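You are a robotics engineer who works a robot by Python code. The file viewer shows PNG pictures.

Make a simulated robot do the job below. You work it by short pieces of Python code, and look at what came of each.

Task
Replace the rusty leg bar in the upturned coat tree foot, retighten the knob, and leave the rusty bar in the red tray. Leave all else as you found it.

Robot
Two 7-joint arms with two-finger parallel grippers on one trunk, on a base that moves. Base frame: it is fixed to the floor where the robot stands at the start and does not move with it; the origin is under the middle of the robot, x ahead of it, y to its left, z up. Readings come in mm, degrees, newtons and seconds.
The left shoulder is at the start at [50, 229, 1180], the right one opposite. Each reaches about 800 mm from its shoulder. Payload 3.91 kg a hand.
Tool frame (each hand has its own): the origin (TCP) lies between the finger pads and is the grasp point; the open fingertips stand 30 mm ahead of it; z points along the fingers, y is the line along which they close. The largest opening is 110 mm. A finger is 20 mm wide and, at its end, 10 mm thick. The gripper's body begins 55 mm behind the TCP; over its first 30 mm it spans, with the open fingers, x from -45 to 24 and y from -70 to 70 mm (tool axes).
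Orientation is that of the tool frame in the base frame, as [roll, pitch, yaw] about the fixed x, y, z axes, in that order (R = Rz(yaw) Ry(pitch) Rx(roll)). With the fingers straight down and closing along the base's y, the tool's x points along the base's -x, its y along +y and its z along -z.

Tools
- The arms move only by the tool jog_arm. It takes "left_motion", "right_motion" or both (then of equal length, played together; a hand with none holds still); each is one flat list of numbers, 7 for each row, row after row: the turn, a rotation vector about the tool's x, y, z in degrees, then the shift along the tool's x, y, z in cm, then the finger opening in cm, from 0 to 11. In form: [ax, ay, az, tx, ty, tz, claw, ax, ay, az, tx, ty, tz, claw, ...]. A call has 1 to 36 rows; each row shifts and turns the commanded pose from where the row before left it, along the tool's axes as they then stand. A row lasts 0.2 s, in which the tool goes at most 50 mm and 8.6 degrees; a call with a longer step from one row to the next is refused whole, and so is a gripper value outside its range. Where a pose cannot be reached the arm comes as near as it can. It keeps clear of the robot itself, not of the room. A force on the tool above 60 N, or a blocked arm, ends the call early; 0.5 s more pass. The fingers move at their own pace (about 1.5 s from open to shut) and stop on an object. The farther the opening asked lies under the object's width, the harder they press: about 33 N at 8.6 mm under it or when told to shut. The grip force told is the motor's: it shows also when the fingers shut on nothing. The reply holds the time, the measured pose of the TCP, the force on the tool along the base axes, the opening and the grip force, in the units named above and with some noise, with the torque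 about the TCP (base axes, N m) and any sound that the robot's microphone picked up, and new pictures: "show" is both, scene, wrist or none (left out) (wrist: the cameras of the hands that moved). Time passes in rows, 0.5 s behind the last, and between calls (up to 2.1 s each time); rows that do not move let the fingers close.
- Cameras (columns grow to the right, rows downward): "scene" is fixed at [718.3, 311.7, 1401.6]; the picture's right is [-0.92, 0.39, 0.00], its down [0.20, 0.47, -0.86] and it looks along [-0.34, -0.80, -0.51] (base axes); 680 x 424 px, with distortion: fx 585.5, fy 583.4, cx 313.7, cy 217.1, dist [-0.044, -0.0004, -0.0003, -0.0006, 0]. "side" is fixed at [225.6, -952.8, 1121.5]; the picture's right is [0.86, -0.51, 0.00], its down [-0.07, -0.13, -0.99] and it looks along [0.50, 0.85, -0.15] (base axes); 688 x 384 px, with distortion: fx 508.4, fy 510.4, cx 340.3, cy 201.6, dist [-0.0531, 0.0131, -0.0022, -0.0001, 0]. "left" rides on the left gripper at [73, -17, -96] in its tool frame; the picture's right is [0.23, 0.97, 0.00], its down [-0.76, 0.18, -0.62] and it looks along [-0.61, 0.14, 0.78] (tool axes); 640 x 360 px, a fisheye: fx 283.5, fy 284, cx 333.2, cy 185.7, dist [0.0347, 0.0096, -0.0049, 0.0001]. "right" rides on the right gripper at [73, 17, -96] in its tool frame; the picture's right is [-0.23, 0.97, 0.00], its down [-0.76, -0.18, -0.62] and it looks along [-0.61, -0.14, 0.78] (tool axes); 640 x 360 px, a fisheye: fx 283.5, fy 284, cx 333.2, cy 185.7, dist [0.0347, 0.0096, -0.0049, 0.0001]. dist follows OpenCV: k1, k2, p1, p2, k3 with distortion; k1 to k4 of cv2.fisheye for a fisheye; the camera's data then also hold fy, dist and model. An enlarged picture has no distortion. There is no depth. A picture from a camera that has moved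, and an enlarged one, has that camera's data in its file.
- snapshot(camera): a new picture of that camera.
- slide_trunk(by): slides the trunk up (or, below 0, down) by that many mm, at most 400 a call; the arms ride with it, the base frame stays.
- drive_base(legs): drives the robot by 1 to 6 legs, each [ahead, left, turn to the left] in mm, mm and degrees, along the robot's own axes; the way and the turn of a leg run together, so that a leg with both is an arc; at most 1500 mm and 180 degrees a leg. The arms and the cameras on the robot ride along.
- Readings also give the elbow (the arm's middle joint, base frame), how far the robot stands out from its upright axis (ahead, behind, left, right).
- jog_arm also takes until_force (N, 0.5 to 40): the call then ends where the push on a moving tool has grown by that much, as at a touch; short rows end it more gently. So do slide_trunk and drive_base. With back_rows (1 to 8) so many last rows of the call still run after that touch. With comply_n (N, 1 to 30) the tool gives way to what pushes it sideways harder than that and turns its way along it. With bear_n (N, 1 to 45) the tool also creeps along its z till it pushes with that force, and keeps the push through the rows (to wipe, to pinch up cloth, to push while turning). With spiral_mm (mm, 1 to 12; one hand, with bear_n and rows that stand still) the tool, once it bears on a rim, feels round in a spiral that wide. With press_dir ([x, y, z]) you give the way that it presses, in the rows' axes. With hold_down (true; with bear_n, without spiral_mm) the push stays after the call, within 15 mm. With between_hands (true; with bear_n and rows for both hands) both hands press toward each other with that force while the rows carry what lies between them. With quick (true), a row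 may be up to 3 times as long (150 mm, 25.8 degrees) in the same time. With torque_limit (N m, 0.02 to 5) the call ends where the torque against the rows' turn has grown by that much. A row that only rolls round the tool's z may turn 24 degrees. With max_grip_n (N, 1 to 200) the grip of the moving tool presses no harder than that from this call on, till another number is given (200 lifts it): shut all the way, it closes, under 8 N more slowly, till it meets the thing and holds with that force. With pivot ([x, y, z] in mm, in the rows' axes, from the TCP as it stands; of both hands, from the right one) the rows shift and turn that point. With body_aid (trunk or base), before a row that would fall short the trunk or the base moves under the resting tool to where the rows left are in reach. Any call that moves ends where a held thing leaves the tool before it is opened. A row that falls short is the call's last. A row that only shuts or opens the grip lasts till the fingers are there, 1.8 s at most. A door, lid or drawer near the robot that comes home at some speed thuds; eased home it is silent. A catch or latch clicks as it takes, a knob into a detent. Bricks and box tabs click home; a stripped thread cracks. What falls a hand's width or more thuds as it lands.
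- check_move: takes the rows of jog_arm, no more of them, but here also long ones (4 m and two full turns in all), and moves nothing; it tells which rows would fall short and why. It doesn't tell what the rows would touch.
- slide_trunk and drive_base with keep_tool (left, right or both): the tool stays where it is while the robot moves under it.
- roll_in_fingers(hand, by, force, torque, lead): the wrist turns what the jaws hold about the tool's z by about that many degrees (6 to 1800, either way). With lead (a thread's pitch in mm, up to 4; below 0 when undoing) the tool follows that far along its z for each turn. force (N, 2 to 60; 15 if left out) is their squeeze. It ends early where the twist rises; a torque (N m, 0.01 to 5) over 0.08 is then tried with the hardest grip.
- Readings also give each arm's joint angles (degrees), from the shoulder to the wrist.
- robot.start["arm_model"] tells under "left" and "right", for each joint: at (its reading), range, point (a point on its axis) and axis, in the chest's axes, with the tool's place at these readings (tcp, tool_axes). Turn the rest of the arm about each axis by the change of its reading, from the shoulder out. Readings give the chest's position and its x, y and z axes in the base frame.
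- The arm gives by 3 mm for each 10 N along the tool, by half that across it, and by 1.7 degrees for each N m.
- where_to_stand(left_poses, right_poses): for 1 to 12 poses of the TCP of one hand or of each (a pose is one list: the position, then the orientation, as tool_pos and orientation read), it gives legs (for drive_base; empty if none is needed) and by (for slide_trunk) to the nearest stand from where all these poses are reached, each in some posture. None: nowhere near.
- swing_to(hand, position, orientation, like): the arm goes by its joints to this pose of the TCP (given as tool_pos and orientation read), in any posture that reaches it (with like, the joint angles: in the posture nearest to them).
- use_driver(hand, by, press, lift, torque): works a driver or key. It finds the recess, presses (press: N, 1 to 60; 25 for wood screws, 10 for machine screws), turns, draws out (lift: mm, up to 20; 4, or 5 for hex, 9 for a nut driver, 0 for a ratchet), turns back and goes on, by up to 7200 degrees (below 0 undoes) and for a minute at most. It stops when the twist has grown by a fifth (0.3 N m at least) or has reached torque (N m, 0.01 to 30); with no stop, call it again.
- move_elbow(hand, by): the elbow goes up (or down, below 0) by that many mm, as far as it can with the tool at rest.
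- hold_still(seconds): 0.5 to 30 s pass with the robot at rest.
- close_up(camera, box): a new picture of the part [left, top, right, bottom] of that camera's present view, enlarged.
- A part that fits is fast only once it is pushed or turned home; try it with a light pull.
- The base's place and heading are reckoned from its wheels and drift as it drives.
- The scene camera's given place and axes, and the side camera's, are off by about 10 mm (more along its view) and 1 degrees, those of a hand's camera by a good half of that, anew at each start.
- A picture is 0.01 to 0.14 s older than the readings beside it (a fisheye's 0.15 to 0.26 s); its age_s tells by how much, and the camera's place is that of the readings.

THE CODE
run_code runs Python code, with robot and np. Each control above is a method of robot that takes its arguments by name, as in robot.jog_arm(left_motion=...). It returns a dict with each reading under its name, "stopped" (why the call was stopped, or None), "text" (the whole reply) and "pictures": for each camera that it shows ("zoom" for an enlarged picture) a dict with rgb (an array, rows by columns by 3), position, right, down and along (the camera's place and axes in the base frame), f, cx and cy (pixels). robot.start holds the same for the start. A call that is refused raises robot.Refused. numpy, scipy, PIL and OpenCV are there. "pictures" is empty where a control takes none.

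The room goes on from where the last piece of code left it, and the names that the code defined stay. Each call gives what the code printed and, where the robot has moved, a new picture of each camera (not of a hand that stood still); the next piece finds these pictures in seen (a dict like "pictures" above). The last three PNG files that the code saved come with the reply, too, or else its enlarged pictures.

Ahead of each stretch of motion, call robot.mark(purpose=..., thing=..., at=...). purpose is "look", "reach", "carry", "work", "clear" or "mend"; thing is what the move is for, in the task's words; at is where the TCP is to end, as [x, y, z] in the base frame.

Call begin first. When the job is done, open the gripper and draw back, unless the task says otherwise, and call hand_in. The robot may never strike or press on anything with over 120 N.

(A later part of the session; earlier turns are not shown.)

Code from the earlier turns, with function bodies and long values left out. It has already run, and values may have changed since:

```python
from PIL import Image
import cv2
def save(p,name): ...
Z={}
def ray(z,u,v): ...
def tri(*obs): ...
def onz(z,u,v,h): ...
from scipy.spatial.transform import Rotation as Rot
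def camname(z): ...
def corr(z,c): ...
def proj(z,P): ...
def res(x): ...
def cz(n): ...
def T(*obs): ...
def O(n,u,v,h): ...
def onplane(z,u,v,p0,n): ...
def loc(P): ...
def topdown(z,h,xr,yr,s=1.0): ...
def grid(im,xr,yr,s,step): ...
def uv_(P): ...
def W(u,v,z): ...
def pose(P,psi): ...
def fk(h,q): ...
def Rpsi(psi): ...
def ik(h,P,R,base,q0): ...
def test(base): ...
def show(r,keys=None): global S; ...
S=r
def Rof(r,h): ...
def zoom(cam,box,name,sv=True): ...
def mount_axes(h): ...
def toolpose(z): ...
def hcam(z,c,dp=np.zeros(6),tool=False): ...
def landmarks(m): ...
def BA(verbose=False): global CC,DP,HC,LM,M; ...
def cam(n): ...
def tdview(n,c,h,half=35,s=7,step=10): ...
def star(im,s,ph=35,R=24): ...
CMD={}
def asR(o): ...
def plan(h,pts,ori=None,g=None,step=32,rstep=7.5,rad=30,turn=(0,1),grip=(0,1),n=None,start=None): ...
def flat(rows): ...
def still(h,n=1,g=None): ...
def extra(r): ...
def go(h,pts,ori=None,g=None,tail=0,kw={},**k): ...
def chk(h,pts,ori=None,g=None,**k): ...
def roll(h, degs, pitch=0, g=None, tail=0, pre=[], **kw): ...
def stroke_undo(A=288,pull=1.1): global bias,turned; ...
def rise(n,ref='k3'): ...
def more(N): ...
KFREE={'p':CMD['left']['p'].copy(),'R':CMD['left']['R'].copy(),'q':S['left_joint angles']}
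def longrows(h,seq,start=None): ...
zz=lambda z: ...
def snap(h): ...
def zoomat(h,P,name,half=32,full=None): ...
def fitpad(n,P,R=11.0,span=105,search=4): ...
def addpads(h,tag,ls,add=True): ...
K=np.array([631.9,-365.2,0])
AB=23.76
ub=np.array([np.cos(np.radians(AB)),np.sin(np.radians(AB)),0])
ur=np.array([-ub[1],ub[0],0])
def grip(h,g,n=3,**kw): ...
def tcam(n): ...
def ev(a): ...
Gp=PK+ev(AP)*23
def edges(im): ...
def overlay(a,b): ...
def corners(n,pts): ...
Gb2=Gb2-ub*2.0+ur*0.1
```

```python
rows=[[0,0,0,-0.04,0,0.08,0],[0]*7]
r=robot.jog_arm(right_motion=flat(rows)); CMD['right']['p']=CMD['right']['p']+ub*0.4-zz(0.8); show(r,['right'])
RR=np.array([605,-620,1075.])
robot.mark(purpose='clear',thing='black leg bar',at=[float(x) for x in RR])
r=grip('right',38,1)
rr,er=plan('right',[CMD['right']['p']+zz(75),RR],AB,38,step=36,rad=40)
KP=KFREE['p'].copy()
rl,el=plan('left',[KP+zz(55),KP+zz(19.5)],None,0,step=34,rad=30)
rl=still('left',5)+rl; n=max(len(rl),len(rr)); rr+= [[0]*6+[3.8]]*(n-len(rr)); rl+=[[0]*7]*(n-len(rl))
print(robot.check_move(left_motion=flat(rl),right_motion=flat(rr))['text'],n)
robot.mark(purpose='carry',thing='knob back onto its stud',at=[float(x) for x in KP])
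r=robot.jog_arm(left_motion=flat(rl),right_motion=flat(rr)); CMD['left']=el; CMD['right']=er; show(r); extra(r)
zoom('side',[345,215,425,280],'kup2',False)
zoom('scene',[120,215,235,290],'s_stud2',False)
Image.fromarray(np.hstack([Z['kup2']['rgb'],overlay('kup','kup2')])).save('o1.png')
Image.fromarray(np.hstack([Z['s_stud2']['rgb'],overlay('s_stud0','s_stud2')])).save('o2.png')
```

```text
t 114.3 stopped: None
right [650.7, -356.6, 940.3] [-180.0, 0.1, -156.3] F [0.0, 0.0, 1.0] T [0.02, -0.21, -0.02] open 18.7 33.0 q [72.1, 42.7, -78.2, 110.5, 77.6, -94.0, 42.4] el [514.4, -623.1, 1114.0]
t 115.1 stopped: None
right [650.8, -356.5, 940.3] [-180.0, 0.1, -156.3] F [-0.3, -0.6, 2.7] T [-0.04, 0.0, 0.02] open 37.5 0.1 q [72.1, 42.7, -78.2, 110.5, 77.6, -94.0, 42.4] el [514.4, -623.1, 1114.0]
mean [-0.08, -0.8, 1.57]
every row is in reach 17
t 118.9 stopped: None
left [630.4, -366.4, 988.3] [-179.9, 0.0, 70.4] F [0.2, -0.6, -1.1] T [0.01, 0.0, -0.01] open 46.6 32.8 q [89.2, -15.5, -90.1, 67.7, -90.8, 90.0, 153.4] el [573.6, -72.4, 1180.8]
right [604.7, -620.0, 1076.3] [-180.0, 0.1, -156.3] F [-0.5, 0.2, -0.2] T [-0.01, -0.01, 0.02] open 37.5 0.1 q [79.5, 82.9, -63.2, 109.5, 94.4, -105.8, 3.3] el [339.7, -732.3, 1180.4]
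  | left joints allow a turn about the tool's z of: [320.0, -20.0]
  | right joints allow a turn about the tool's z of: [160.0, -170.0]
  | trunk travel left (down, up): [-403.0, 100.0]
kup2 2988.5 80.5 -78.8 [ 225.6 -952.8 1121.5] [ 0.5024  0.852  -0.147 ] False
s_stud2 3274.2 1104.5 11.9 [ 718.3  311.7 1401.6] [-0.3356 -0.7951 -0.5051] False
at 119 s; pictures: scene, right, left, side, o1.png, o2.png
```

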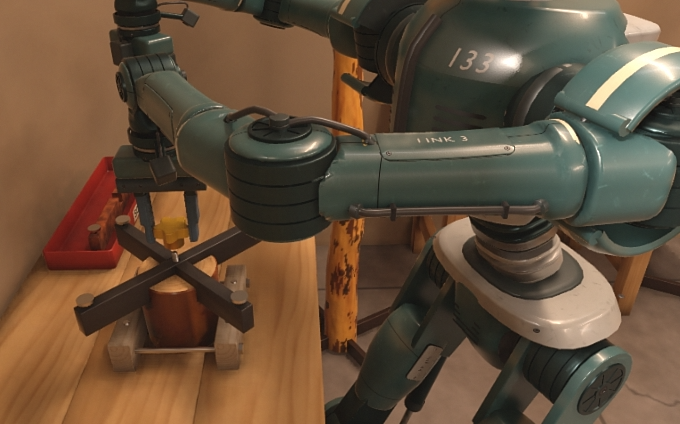

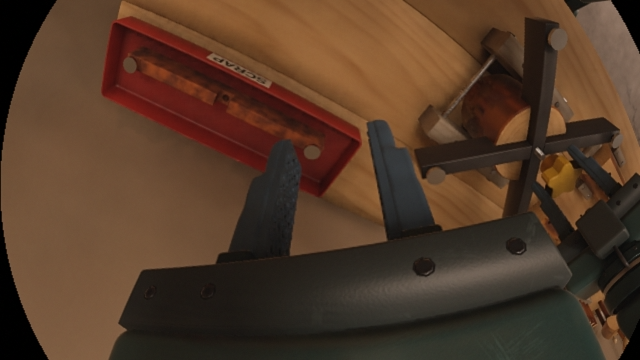

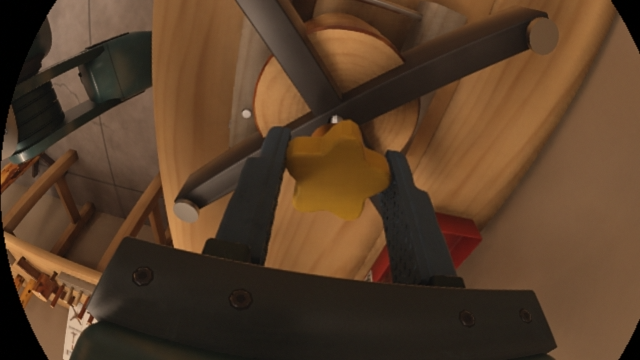

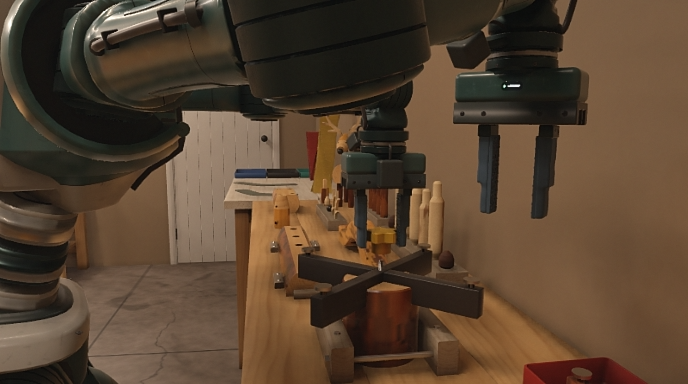

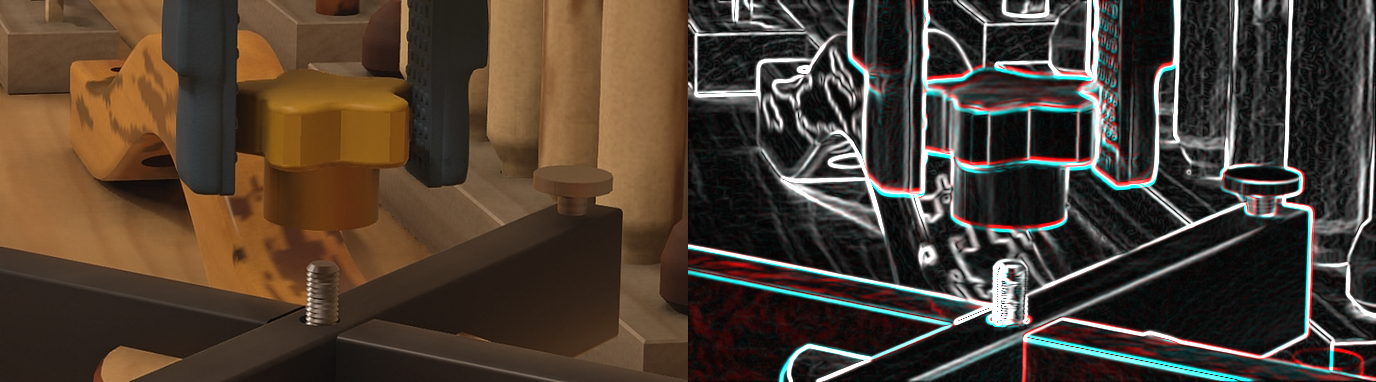

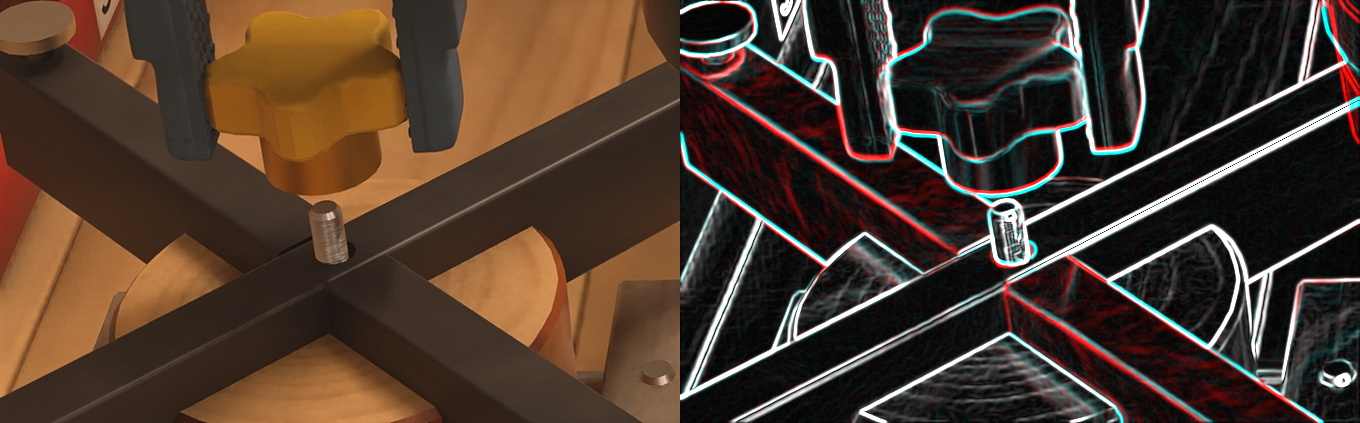

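```python
r=go('left',[KP-zz(3.0)],step=3,tail=2,kw=dict(until_force=9))
zoom('side',[345,215,425,280],'t0'); print(rise('t0'))
```

```text
rows 12 aim [ 631.8 -365.3  965.7]
t 121.4 stopped: None
left [632.7, -365.7, 966.5] [180.0, 0.0, 70.4] F [1.8, 1.2, 1.9] T [-0.02, -0.02, -0.01] open 46.6 33.0 q [87.3, -15.5, -91.9, 67.3, -92.1, 88.0, 153.1] el [573.0, -72.2, 1171.9]
  | left_mean force: [1.52, 0.69, 2.5]
  | right_mean force: [0.0, 0.16, 0.44]
  | left joints allow a turn about the tool's z of: [320.0, -20.0]
  | trunk travel left (down, up): [-403.0, 100.0]
t0 2988.5 80.5 -78.8 [ 225.6 -952.8 1121.5] [ 0.5024  0.852  -0.147 ] False
(3.27, np.int64(1), 0.98)
at 121 s; pictures: scene, left, side, t0.png
```

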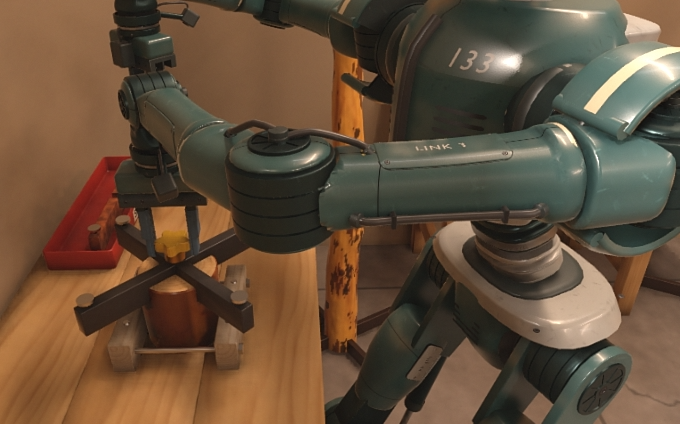

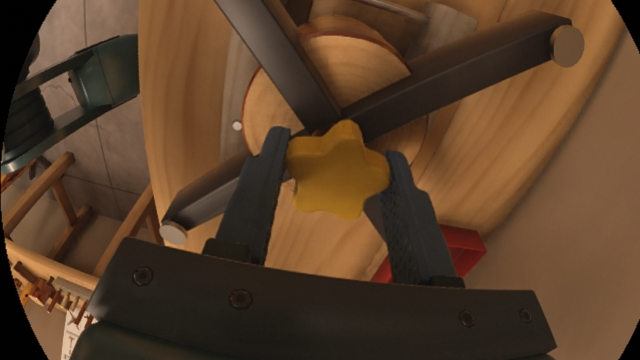

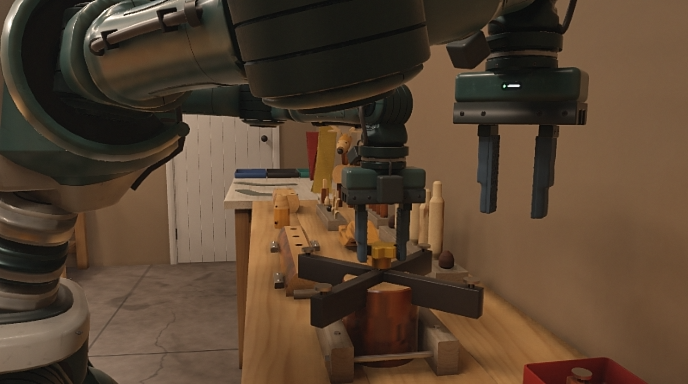

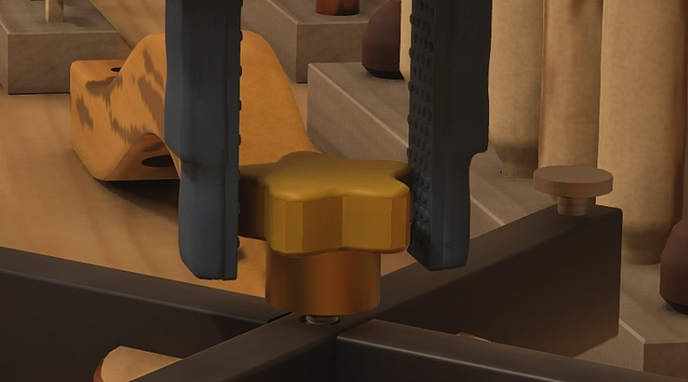

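```python
robot.mark(purpose='work',thing='knob (screw it down)',at=[632,-365,961])
r=roll('left',[-8,-16]+[-24]*10+[-16,-8],1.9,tail=2,torque_limit=0.3)
zoom('side',[345,215,425,280],'t1'); print(rise('t1'),CMD['left']['p'])
```

```text
t 124.7 stopped: None
left [631.8, -364.6, 966.2] [-180.0, -0.2, 142.9] F [0.5, 2.9, 4.5] T [-0.02, 0.05, 0.05] open 46.6 32.5 q [88.7, -15.7, -93.8, 67.0, -89.8, 86.5, -134.7] el [574.6, -73.1, 1173.6]
  | left_mean force: [0.79, 1.59, 4.59]
  | right_mean force: [0.07, 0.06, -0.04]
  | left joints allow a turn about the tool's z of: [30.0, -310.0]
  | trunk travel left (down, up): [-403.0, 100.0]
t1 2988.5 80.5 -78.8 [ 225.6 -952.8 1121.5] [ 0.5024  0.852  -0.147 ] False
(17.53, np.int64(20), 0.44) [ 631.8   -365.3    964.155]
at 125 s; pictures: scene, left, side, t1.png
```

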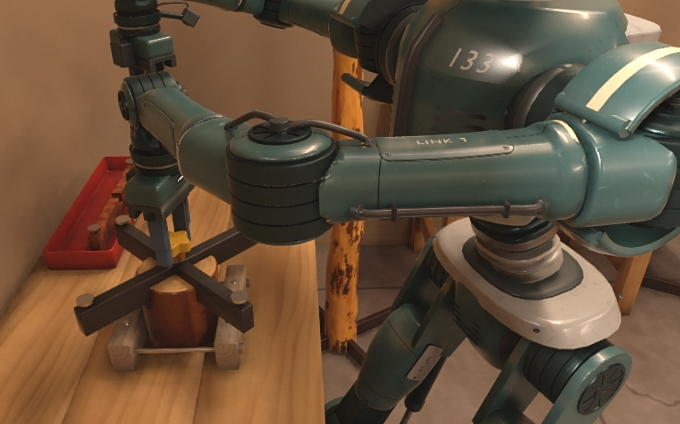

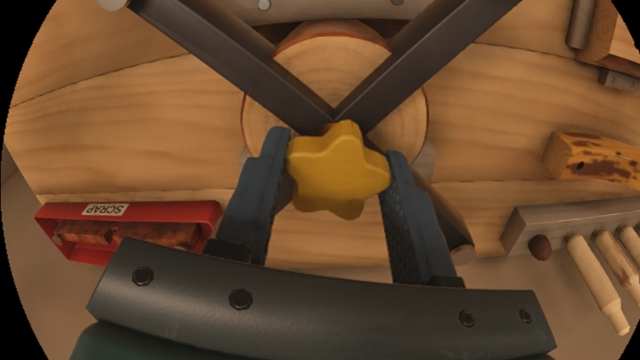

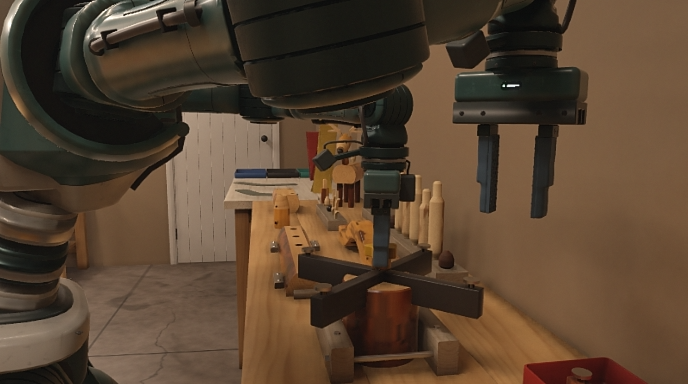

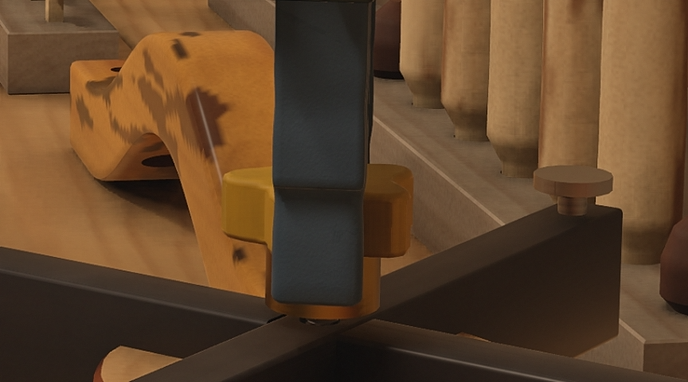

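```python
def regrip_back(A=288,up=0.0,name='t'):
    degs=[12]+[24]*(A//24-1)+[12]; c=CMD['left']
    rows=[[0]*6+[5.7]]+[[0,0,-d,0,0,-d/A*up/10,5.7] for d in degs]+[[0]*7]
    r=robot.jog_arm(left_motion=flat(rows)); c['p']=c['p']+zz(up); c['R']=c['R']@Rot.from_euler('z',-A,degrees=True).as_matrix(); c['g']=0
    show(r,['left']); zoom('side',[345,215,425,280],name,False); print('rise',rise(name)); return rise(name)[0]
last=3.27
for i in range(3):
    h=regrip_back(288,1.0 if i==0 else 0.2,'t%d'%(i+2))
    if not 0.5<last-h<1.5: print('unexpected'); break
    last=h
    r=roll('left',[-12]+[-24]*11+[-12],1.5,tail=0,torque_limit=0.3)
    if r['stopped']: break
zoom('side',[345,215,425,280],'t5')
```

```text
t 129.5 stopped: None
left [632.1, -367.7, 964.9] [179.8, 0.0, 70.6] F [0.4, 0.3, 0.3] T [0.02, -0.08, 0.04] open 46.6 32.1 q [88.3, -15.6, -94.1, 67.3, -90.3, 85.9, 153.4] el [572.5, -72.8, 1175.5]
t2 2988.5 80.5 -78.8 [ 225.6 -952.8 1121.5] [ 0.5024  0.852  -0.147 ] False
rise (2.22, np.int64(2), 0.98)
t 132.5 stopped: None
left [632.5, -366.6, 964.2] [179.7, 0.0, 142.2] F [3.0, -1.9, 0.4] T [0.06, 0.07, 0.06] open 46.6 32.7 q [88.7, -15.7, -94.8, 67.1, -89.7, 85.6, -135.1] el [576.7, -73.4, 1177.5]
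  | left joints allow a turn about the tool's z of: [30.0, -300.0]
  | trunk travel left (down, up): [-403.0, 100.0]
t 136.9 stopped: None
left [632.1, -366.5, 964.1] [-179.9, 0.1, 70.5] F [2.8, -2.1, 0.2] T [0.0, 0.06, -0.02] open 46.6 32.5 q [89.3, -15.6, -94.9, 67.2, -88.7, 85.3, 153.1] el [576.7, -73.4, 1177.5]
t3 2988.5 80.5 -78.8 [ 225.6 -952.8 1121.5] [ 0.5024  0.852  -0.147 ] False
rise (1.2, np.int64(1), 0.99)
t 139.9 stopped: None
left [632.0, -365.5, 964.1] [-179.9, 0.1, 142.5] F [2.7, 0.0, -0.1] T [0.0, 0.01, 0.03] open 46.6 33.0 q [88.9, -15.5, -94.7, 67.4, -89.2, 85.4, -134.8] el [574.7, -70.1, 1177.7]
  | left joints allow a turn about the tool's z of: [30.0, -300.0]
  | trunk travel left (down, up): [-403.0, 100.0]
t 144.4 stopped: None
left [631.6, -365.7, 963.8] [179.8, 0.2, 70.8] F [3.6, -0.8, 0.1] T [-0.03, 0.21, -0.01] open 46.6 32.8 q [88.5, -15.3, -94.1, 67.7, -90.1, 85.7, 153.7] el [575.4, -70.4, 1176.4]
t4 2988.5 80.5 -78.8 [ 225.6 -952.8 1121.5] [ 0.5024  0.852  -0.147 ] False
rise (0.12, np.int64(2), 0.98)
t 147.6 stopped: None
left [632.4, -366.6, 961.6] [179.8, 0.1, 142.2] F [2.2, -1.1, 0.6] T [0.01, 0.06, 0.05] open 46.6 32.9 q [88.8, -15.7, -94.7, 67.2, -89.6, 85.6, -135.0] el [575.9, -71.2, 1176.8]
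  | left joints allow a turn about the tool's z of: [30.0, -300.0]
  | trunk travel left (down, up): [-403.0, 100.0]
t5 2988.5 80.5 -78.8 [ 225.6 -952.8 1121.5] [ 0.5024  0.852  -0.147 ] False
at 148 s; pictures: scene, left, side, t5.png
```

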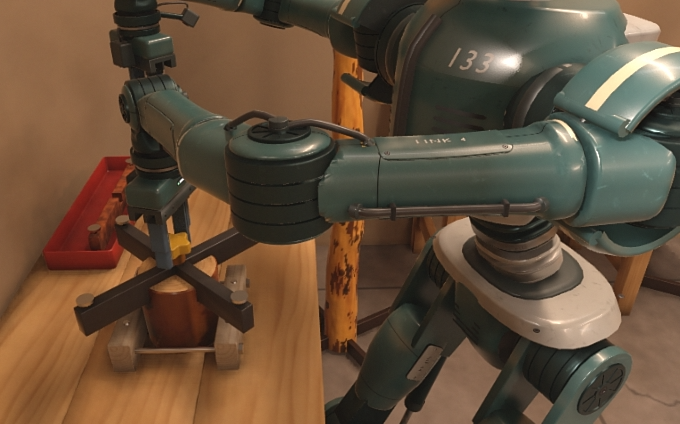

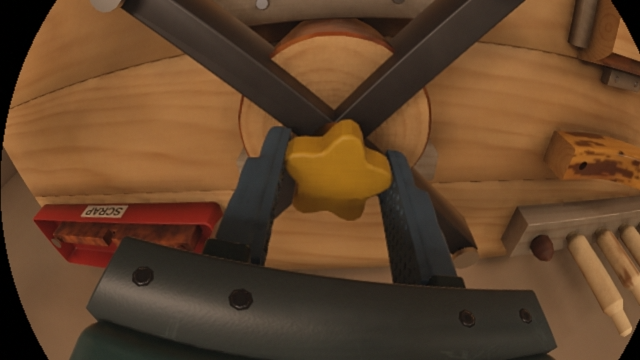

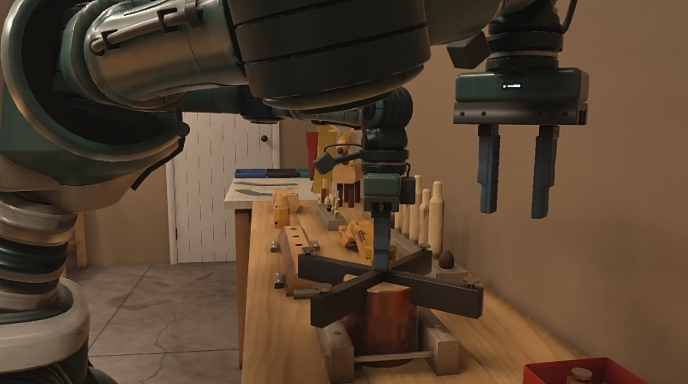

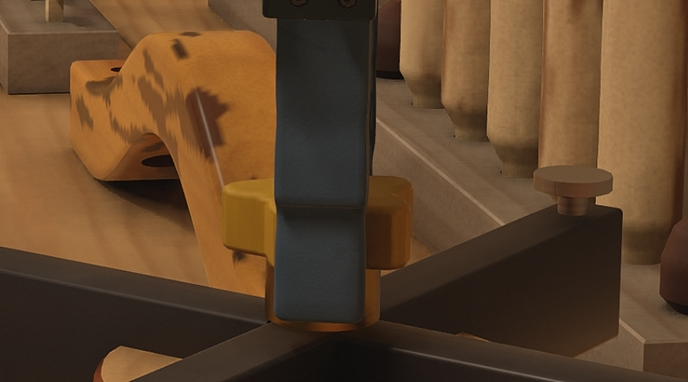

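```python
h=regrip_back(288,0.2,'t6')
robot.mark(purpose='work',thing='knob (retighten it)',at=[632,-365,961])
y0=S['left_joint angles'][6]
r=roll('left',[-12]+[-24]*8+[-20,-14,-10,-8,-6]+[-4]*13,1.3,tail=0,torque_limit=0.35)
print('turned',y0-S['left_joint angles'][6])
zoom('side',[345,215,425,280],'t7')
zoom('left',[200,40,460,250],'Lt1')
```

```text
t 152.0 stopped: None
left [632.0, -366.4, 961.1] [179.8, -0.1, 70.6] F [1.8, -0.9, -0.2] T [-0.13, -0.31, 0.01] open 46.7 33.2 q [88.8, -15.5, -94.7, 67.6, -89.7, 85.4, 153.5] el [572.4, -69.1, 1175.7]
t6 2988.5 80.5 -78.8 [ 225.6 -952.8 1121.5] [ 0.5024  0.852  -0.147 ] False
rise (-0.92, np.int64(1), 0.98)
t 158.2 stopped: stopped in row 26 (left hand): the torque grew by the amount asked; the commanded pose is now the measured one
left [633.0, -365.5, 961.0] [179.7, 0.1, 124.0] F [1.4, 0.4, 1.0] T [-0.07, 0.36, -0.32] open 46.7 32.5 q [88.8, -15.6, -95.0, 67.3, -89.6, 85.4, -153.0] el [574.2, -72.9, 1176.1]
  | left joints allow a turn about the tool's z of: [20.0, -320.0]
  | trunk travel left (down, up): [-403.0, 100.0]
  | stopped in row 26 (left hand): the torque grew by the amount asked; the commanded pose is now the measured one
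turned 306.5
t7 2988.5 80.5 -78.8 [ 225.6 -952.8 1121.5] [ 0.5024  0.852  -0.147 ] False
Lt1 598.4 328.9 425.7 [ 576.  -316.2 1057.5] [ 0.4617 -0.4197 -0.7814] False
at 158 s; pictures: scene, left, side, t7.png, Lt1.png
```

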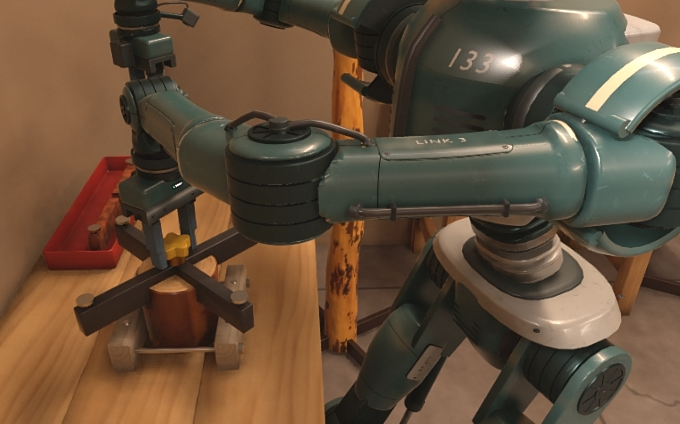

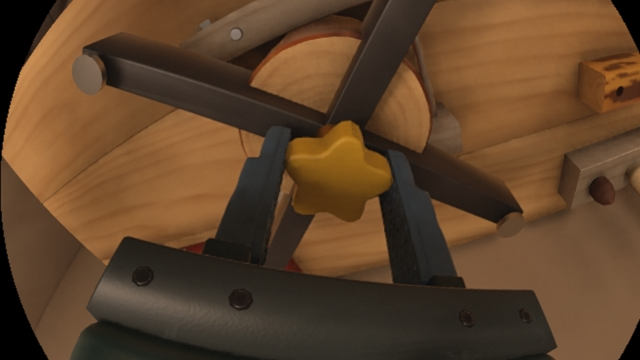

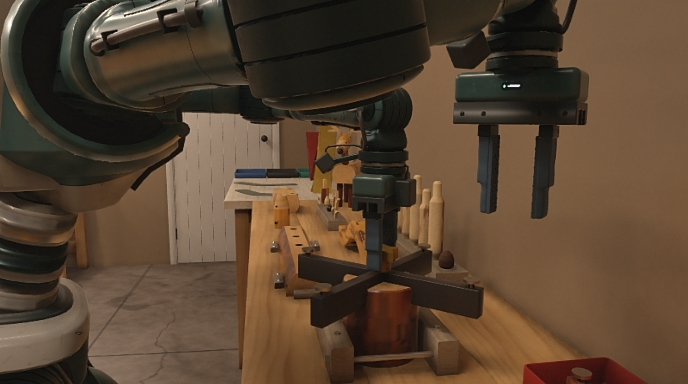

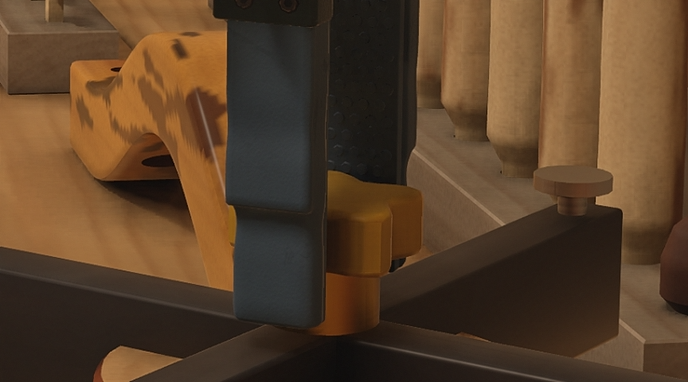

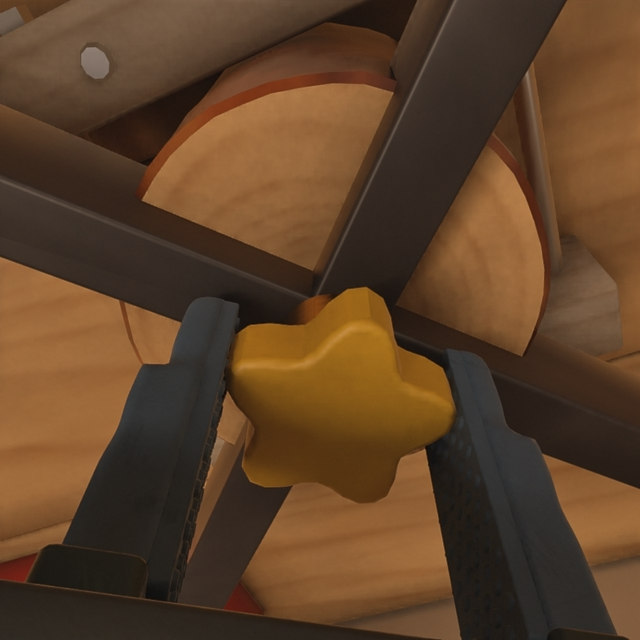

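```python
def knobphase(n,hz):
    z=tcam(n); an=np.radians(np.arange(0,360,1.)); out=[]
    im=topdown(z,hz,(-32,32),(-32,32),6); return im
a=knobphase('Lfree',8); b=knobphase('Lt1',7.5)
CMD['left']={'p':np.array(S['left_tool_pos']),'R':Rof(S,'left'),'g':0}
r=roll('left',[-1.5,-1.5,-1.5],0,tail=2)
zoom('left',[200,40,460,250],'Lt2',False)
c=knobphase('Lt2',7.5)
Image.fromarray(np.hstack([a,b,c])).save('o1.png')
Image.fromarray(overlay('Lt1','Lt2')).save('o2.png')
```

```text
t 159.2 stopped: None
left [633.0, -365.5, 961.0] [179.7, 0.1, 121.1] F [-0.2, 0.7, 0.3] T [-0.06, 0.29, 0.44] open 46.7 32.5 q [88.8, -15.6, -95.0, 67.4, -89.6, 85.3, -156.0] el [574.2, -72.9, 1176.1]
  | left_mean force: [-0.66, 0.04, -0.44]
  | right_mean force: [0.13, 0.16, -0.36]
  | left joints allow a turn about the tool's z of: [10.0, -330.0]
  | trunk travel left (down, up): [-403.0, 100.0]
Lt2 598.4 328.9 425.7 [ 579.2 -311.9 1055.5] [ 0.4379 -0.4468 -0.7802] False
at 159 s; pictures: scene, left, side, o1.png, o2.png
```

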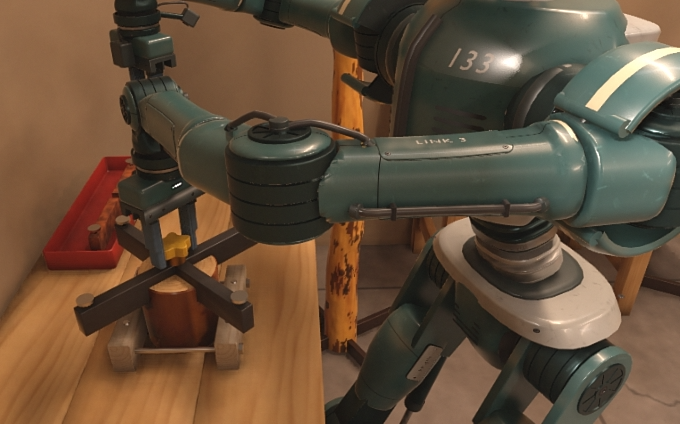

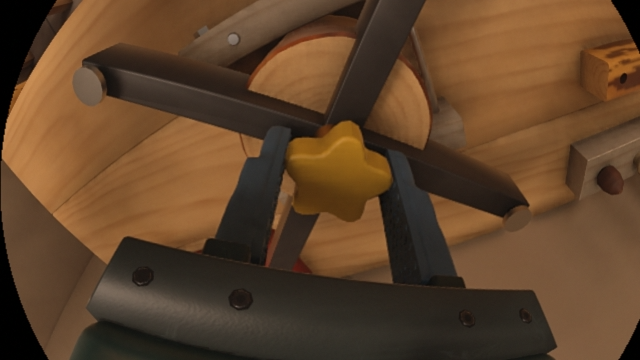

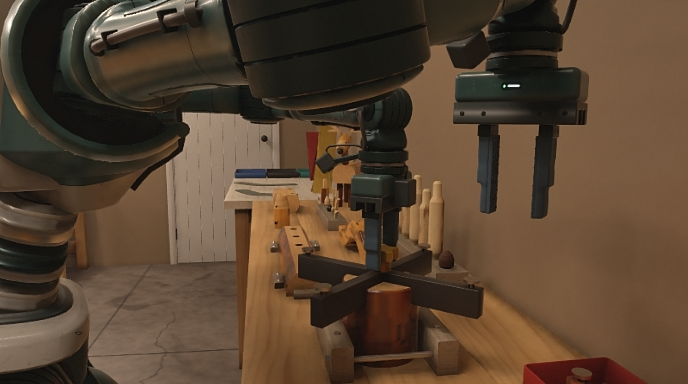

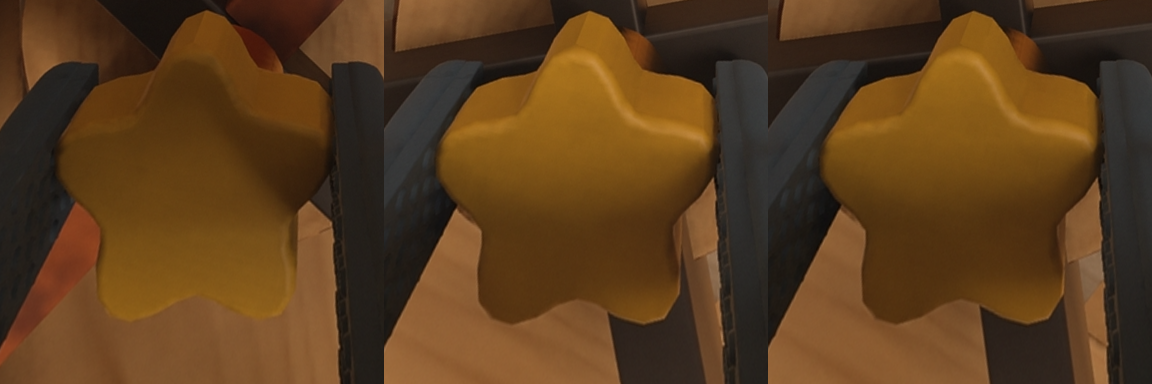

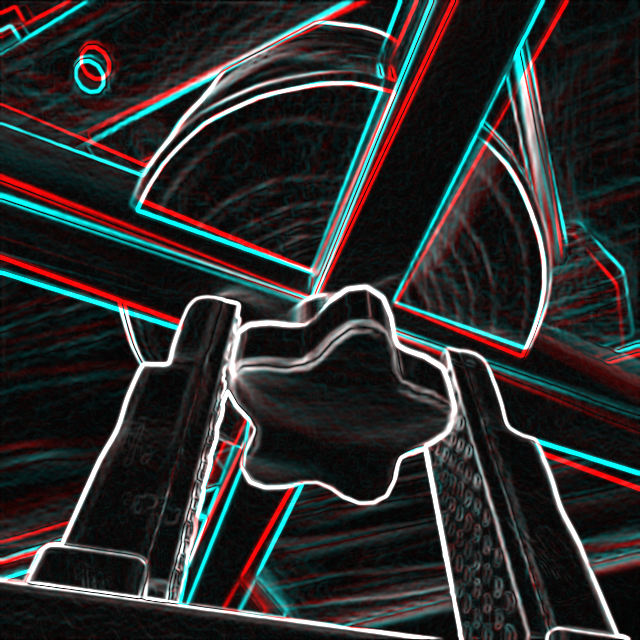

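```python
r=roll('left',[-2,-2.5,-2.5,-2,-1.5],1.25,tail=2)
zoom('left',[200,40,460,250],'Lt3',False)
Image.fromarray(np.hstack([Z['Lt3']['rgb'],overlay('Lt2','Lt3')])).save('o2.png')
```

```text
t 160.7 stopped: None
left [633.0, -365.8, 961.0] [179.5, 0.2, 111.0] F [-0.7, -0.4, -0.5] T [0.04, 0.12, 0.67] open 46.7 32.6 q [88.9, -15.6, -95.1, 67.5, -89.7, 85.2, -166.0] el [571.7, -73.5, 1176.1]
  | left_mean force: [-0.31, -0.4, -0.07]
  | right_mean force: [-0.22, 0.39, -0.33]
  | left joints allow a turn about the tool's z of: [0.0, -340.0]
  | trunk travel left (down, up): [-403.0, 100.0]
Lt3 598.4 328.9 425.7 [ 590.6 -304.5 1056.2] [ 0.3555 -0.5149 -0.78  ] False
at 161 s; pictures: scene, left, side, o2.png
```

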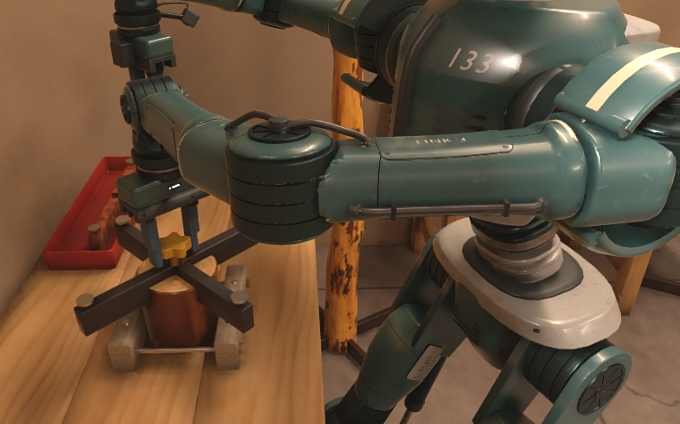

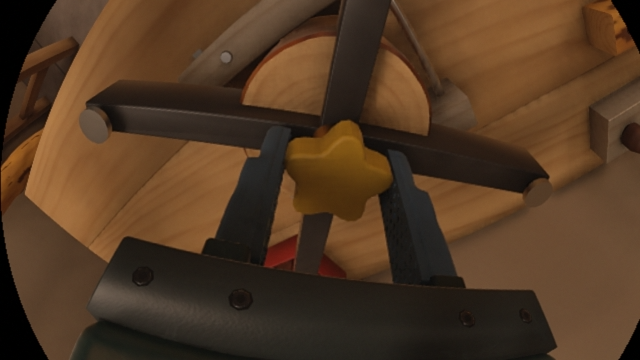

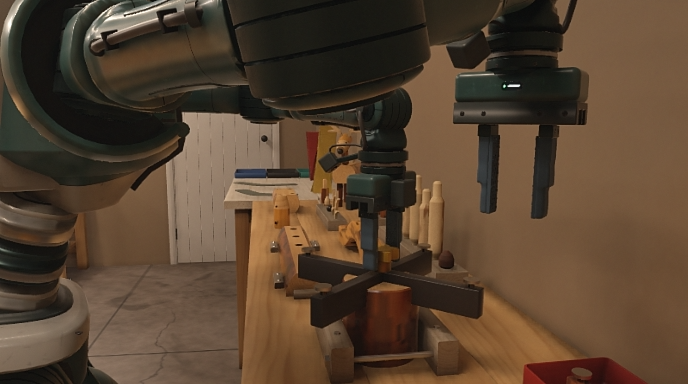

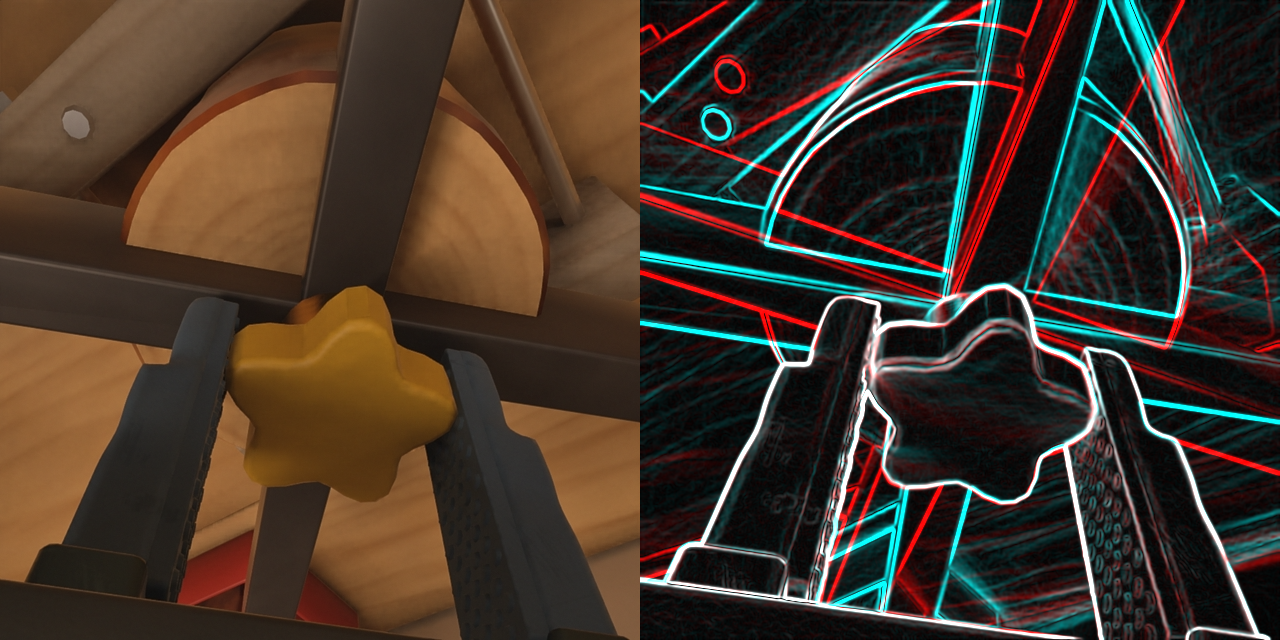

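```python
h=regrip_back(72,0.0,'t8')
zoom('left',[200,40,460,250],'Lt4',False)
r=roll('left',[-2,-3,-4,-4,-3,-3,-2],1.25,tail=2)
zoom('left',[200,40,460,250],'Lt5',False)
Image.fromarray(np.hstack([Z['Lt5']['rgb'],overlay('Lt4','Lt5')])).save('o2.png')
```

```text
t 163.4 stopped: None
left [633.3, -365.6, 961.0] [179.8, 0.2, -178.1] F [0.0, -0.4, 0.5] T [-0.06, 0.09, -0.02] open 46.6 31.9 q [89.0, -15.7, -95.3, 67.2, -89.1, 85.1, -95.4] el [571.7, -73.5, 1176.1]
t8 2988.5 80.5 -78.8 [ 225.6 -952.8 1121.5] [ 0.5024  0.852  -0.147 ] False
rise (-0.19, np.int64(-20), 0.51)
Lt4 598.4 328.9 425.7 [ 559.3 -385.9 1055.4] [ 0.6045  0.1612 -0.7801] False
t 165.3 stopped: None
left [632.0, -367.5, 961.4] [180.0, 0.4, 162.1] F [1.7, -6.9, -0.5] T [-0.24, 0.01, 0.79] open 45.2 28.7 q [89.1, -15.8, -95.2, 67.1, -89.3, 84.9, -115.1] el [573.9, -73.5, 1175.2]
  | left_mean force: [0.76, -5.85, -0.2]
  | right_mean force: [-0.24, -0.1, 0.09]
  | left joints allow a turn about the tool's z of: [50.0, -290.0]
  | trunk travel left (down, up): [-403.0, 100.0]
Lt5 598.4 328.9 425.7 [ 557.7 -362.  1056.6] [ 0.6268 -0.0535 -0.7774] False
at 165 s; pictures: scene, left, side, o2.png
```

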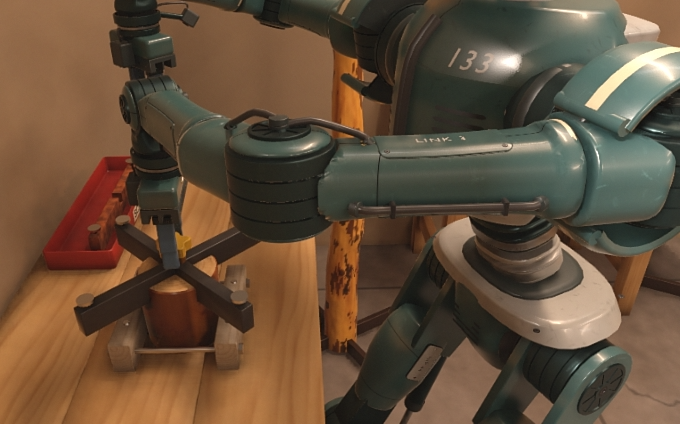

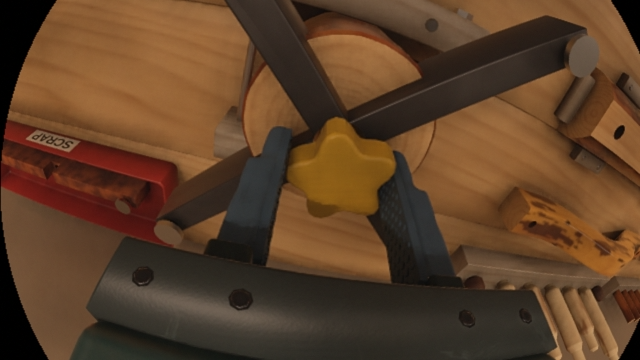

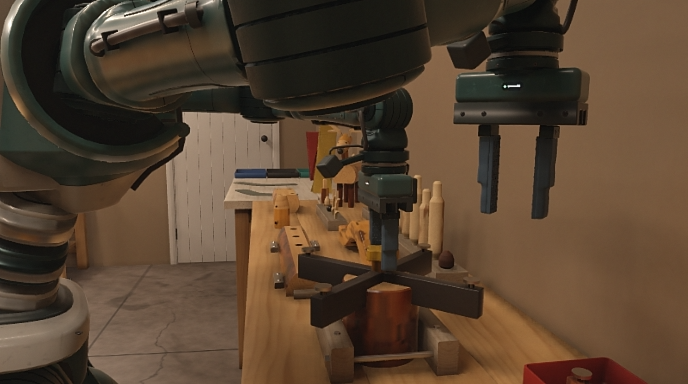

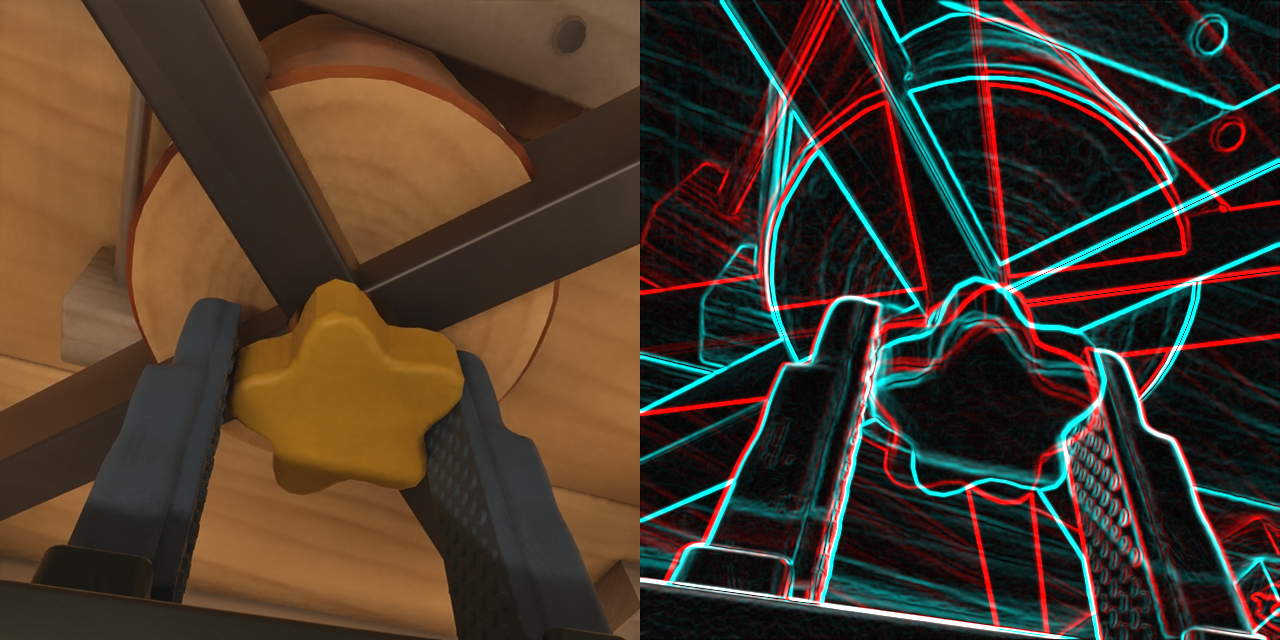

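```python
LR=np.array([560,-200,1070.])
robot.mark(purpose='clear',thing='knob',at=[float(x) for x in LR])
r=grip('left',66,1)
r=go('left',[CMD['left']['p']+zz(75),LR],None,80,step=34,rad=35)
zoom('side',[280,220,530,384],'bF',False); zoom('scene',[60,190,280,380],'aF',False); zoom('side',[330,235,445,300],'d1F',False); zoom('scene',[20,140,220,290],'s3F',False)
Image.fromarray(np.vstack([np.hstack([Z['bF']['rgb'],overlay('b','bF')]),np.hstack([Z['d1F']['rgb'],overlay('d1','d1F')])])).save('o1.png')
Image.fromarray(np.vstack([np.hstack([Z['aF']['rgb'],overlay('a','aF')]),np.hstack([Z['s3F']['rgb'],overlay('s3','s3F')])])).save('o2.png')
```

```text
t 166.5 stopped: None
left [632.2, -367.1, 961.4] [-180.0, 0.4, 162.0] F [0.3, 0.7, 0.2] T [0.02, -0.02, 0.04] open 66.5 0.1 q [89.0, -15.9, -95.2, 66.9, -89.2, 85.0, -115.4] el [572.8, -73.2, 1178.1]
mean [0.1, -0.12, 0.08]
rows 10 aim [ 560. -200. 1070.]
t 168.9 stopped: None
left [557.3, -201.4, 1070.0] [-180.0, 0.4, 160.6] F [-0.1, -0.3, -0.2] T [0.0, -0.01, 0.0] open 80.5 0.2 q [99.0, 16.2, -83.7, 113.5, -79.0, 94.4, -101.3] el [577.7, 95.7, 1231.9]
  | left joints allow a turn about the tool's z of: [70.0, -340.0]
  | trunk travel left (down, up): [-403.0, 100.0]
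bF 1167.8 192.4 -42.4 [ 225.6 -952.8 1121.5] [ 0.5024  0.852  -0.147 ] False
aF 1285.0 658.5 60.0 [ 718.3  311.7 1401.6] [-0.3356 -0.7951 -0.5051] False
d1F 2976.6 66.1 -195.3 [ 225.6 -952.8 1121.5] [ 0.5024  0.852  -0.147 ] False
s3F 1627.5 883.1 217.3 [ 718.3  311.7 1401.6] [-0.3356 -0.7951 -0.5051] False
at 169 s; pictures: scene, left, side, o1.png, o2.png
```

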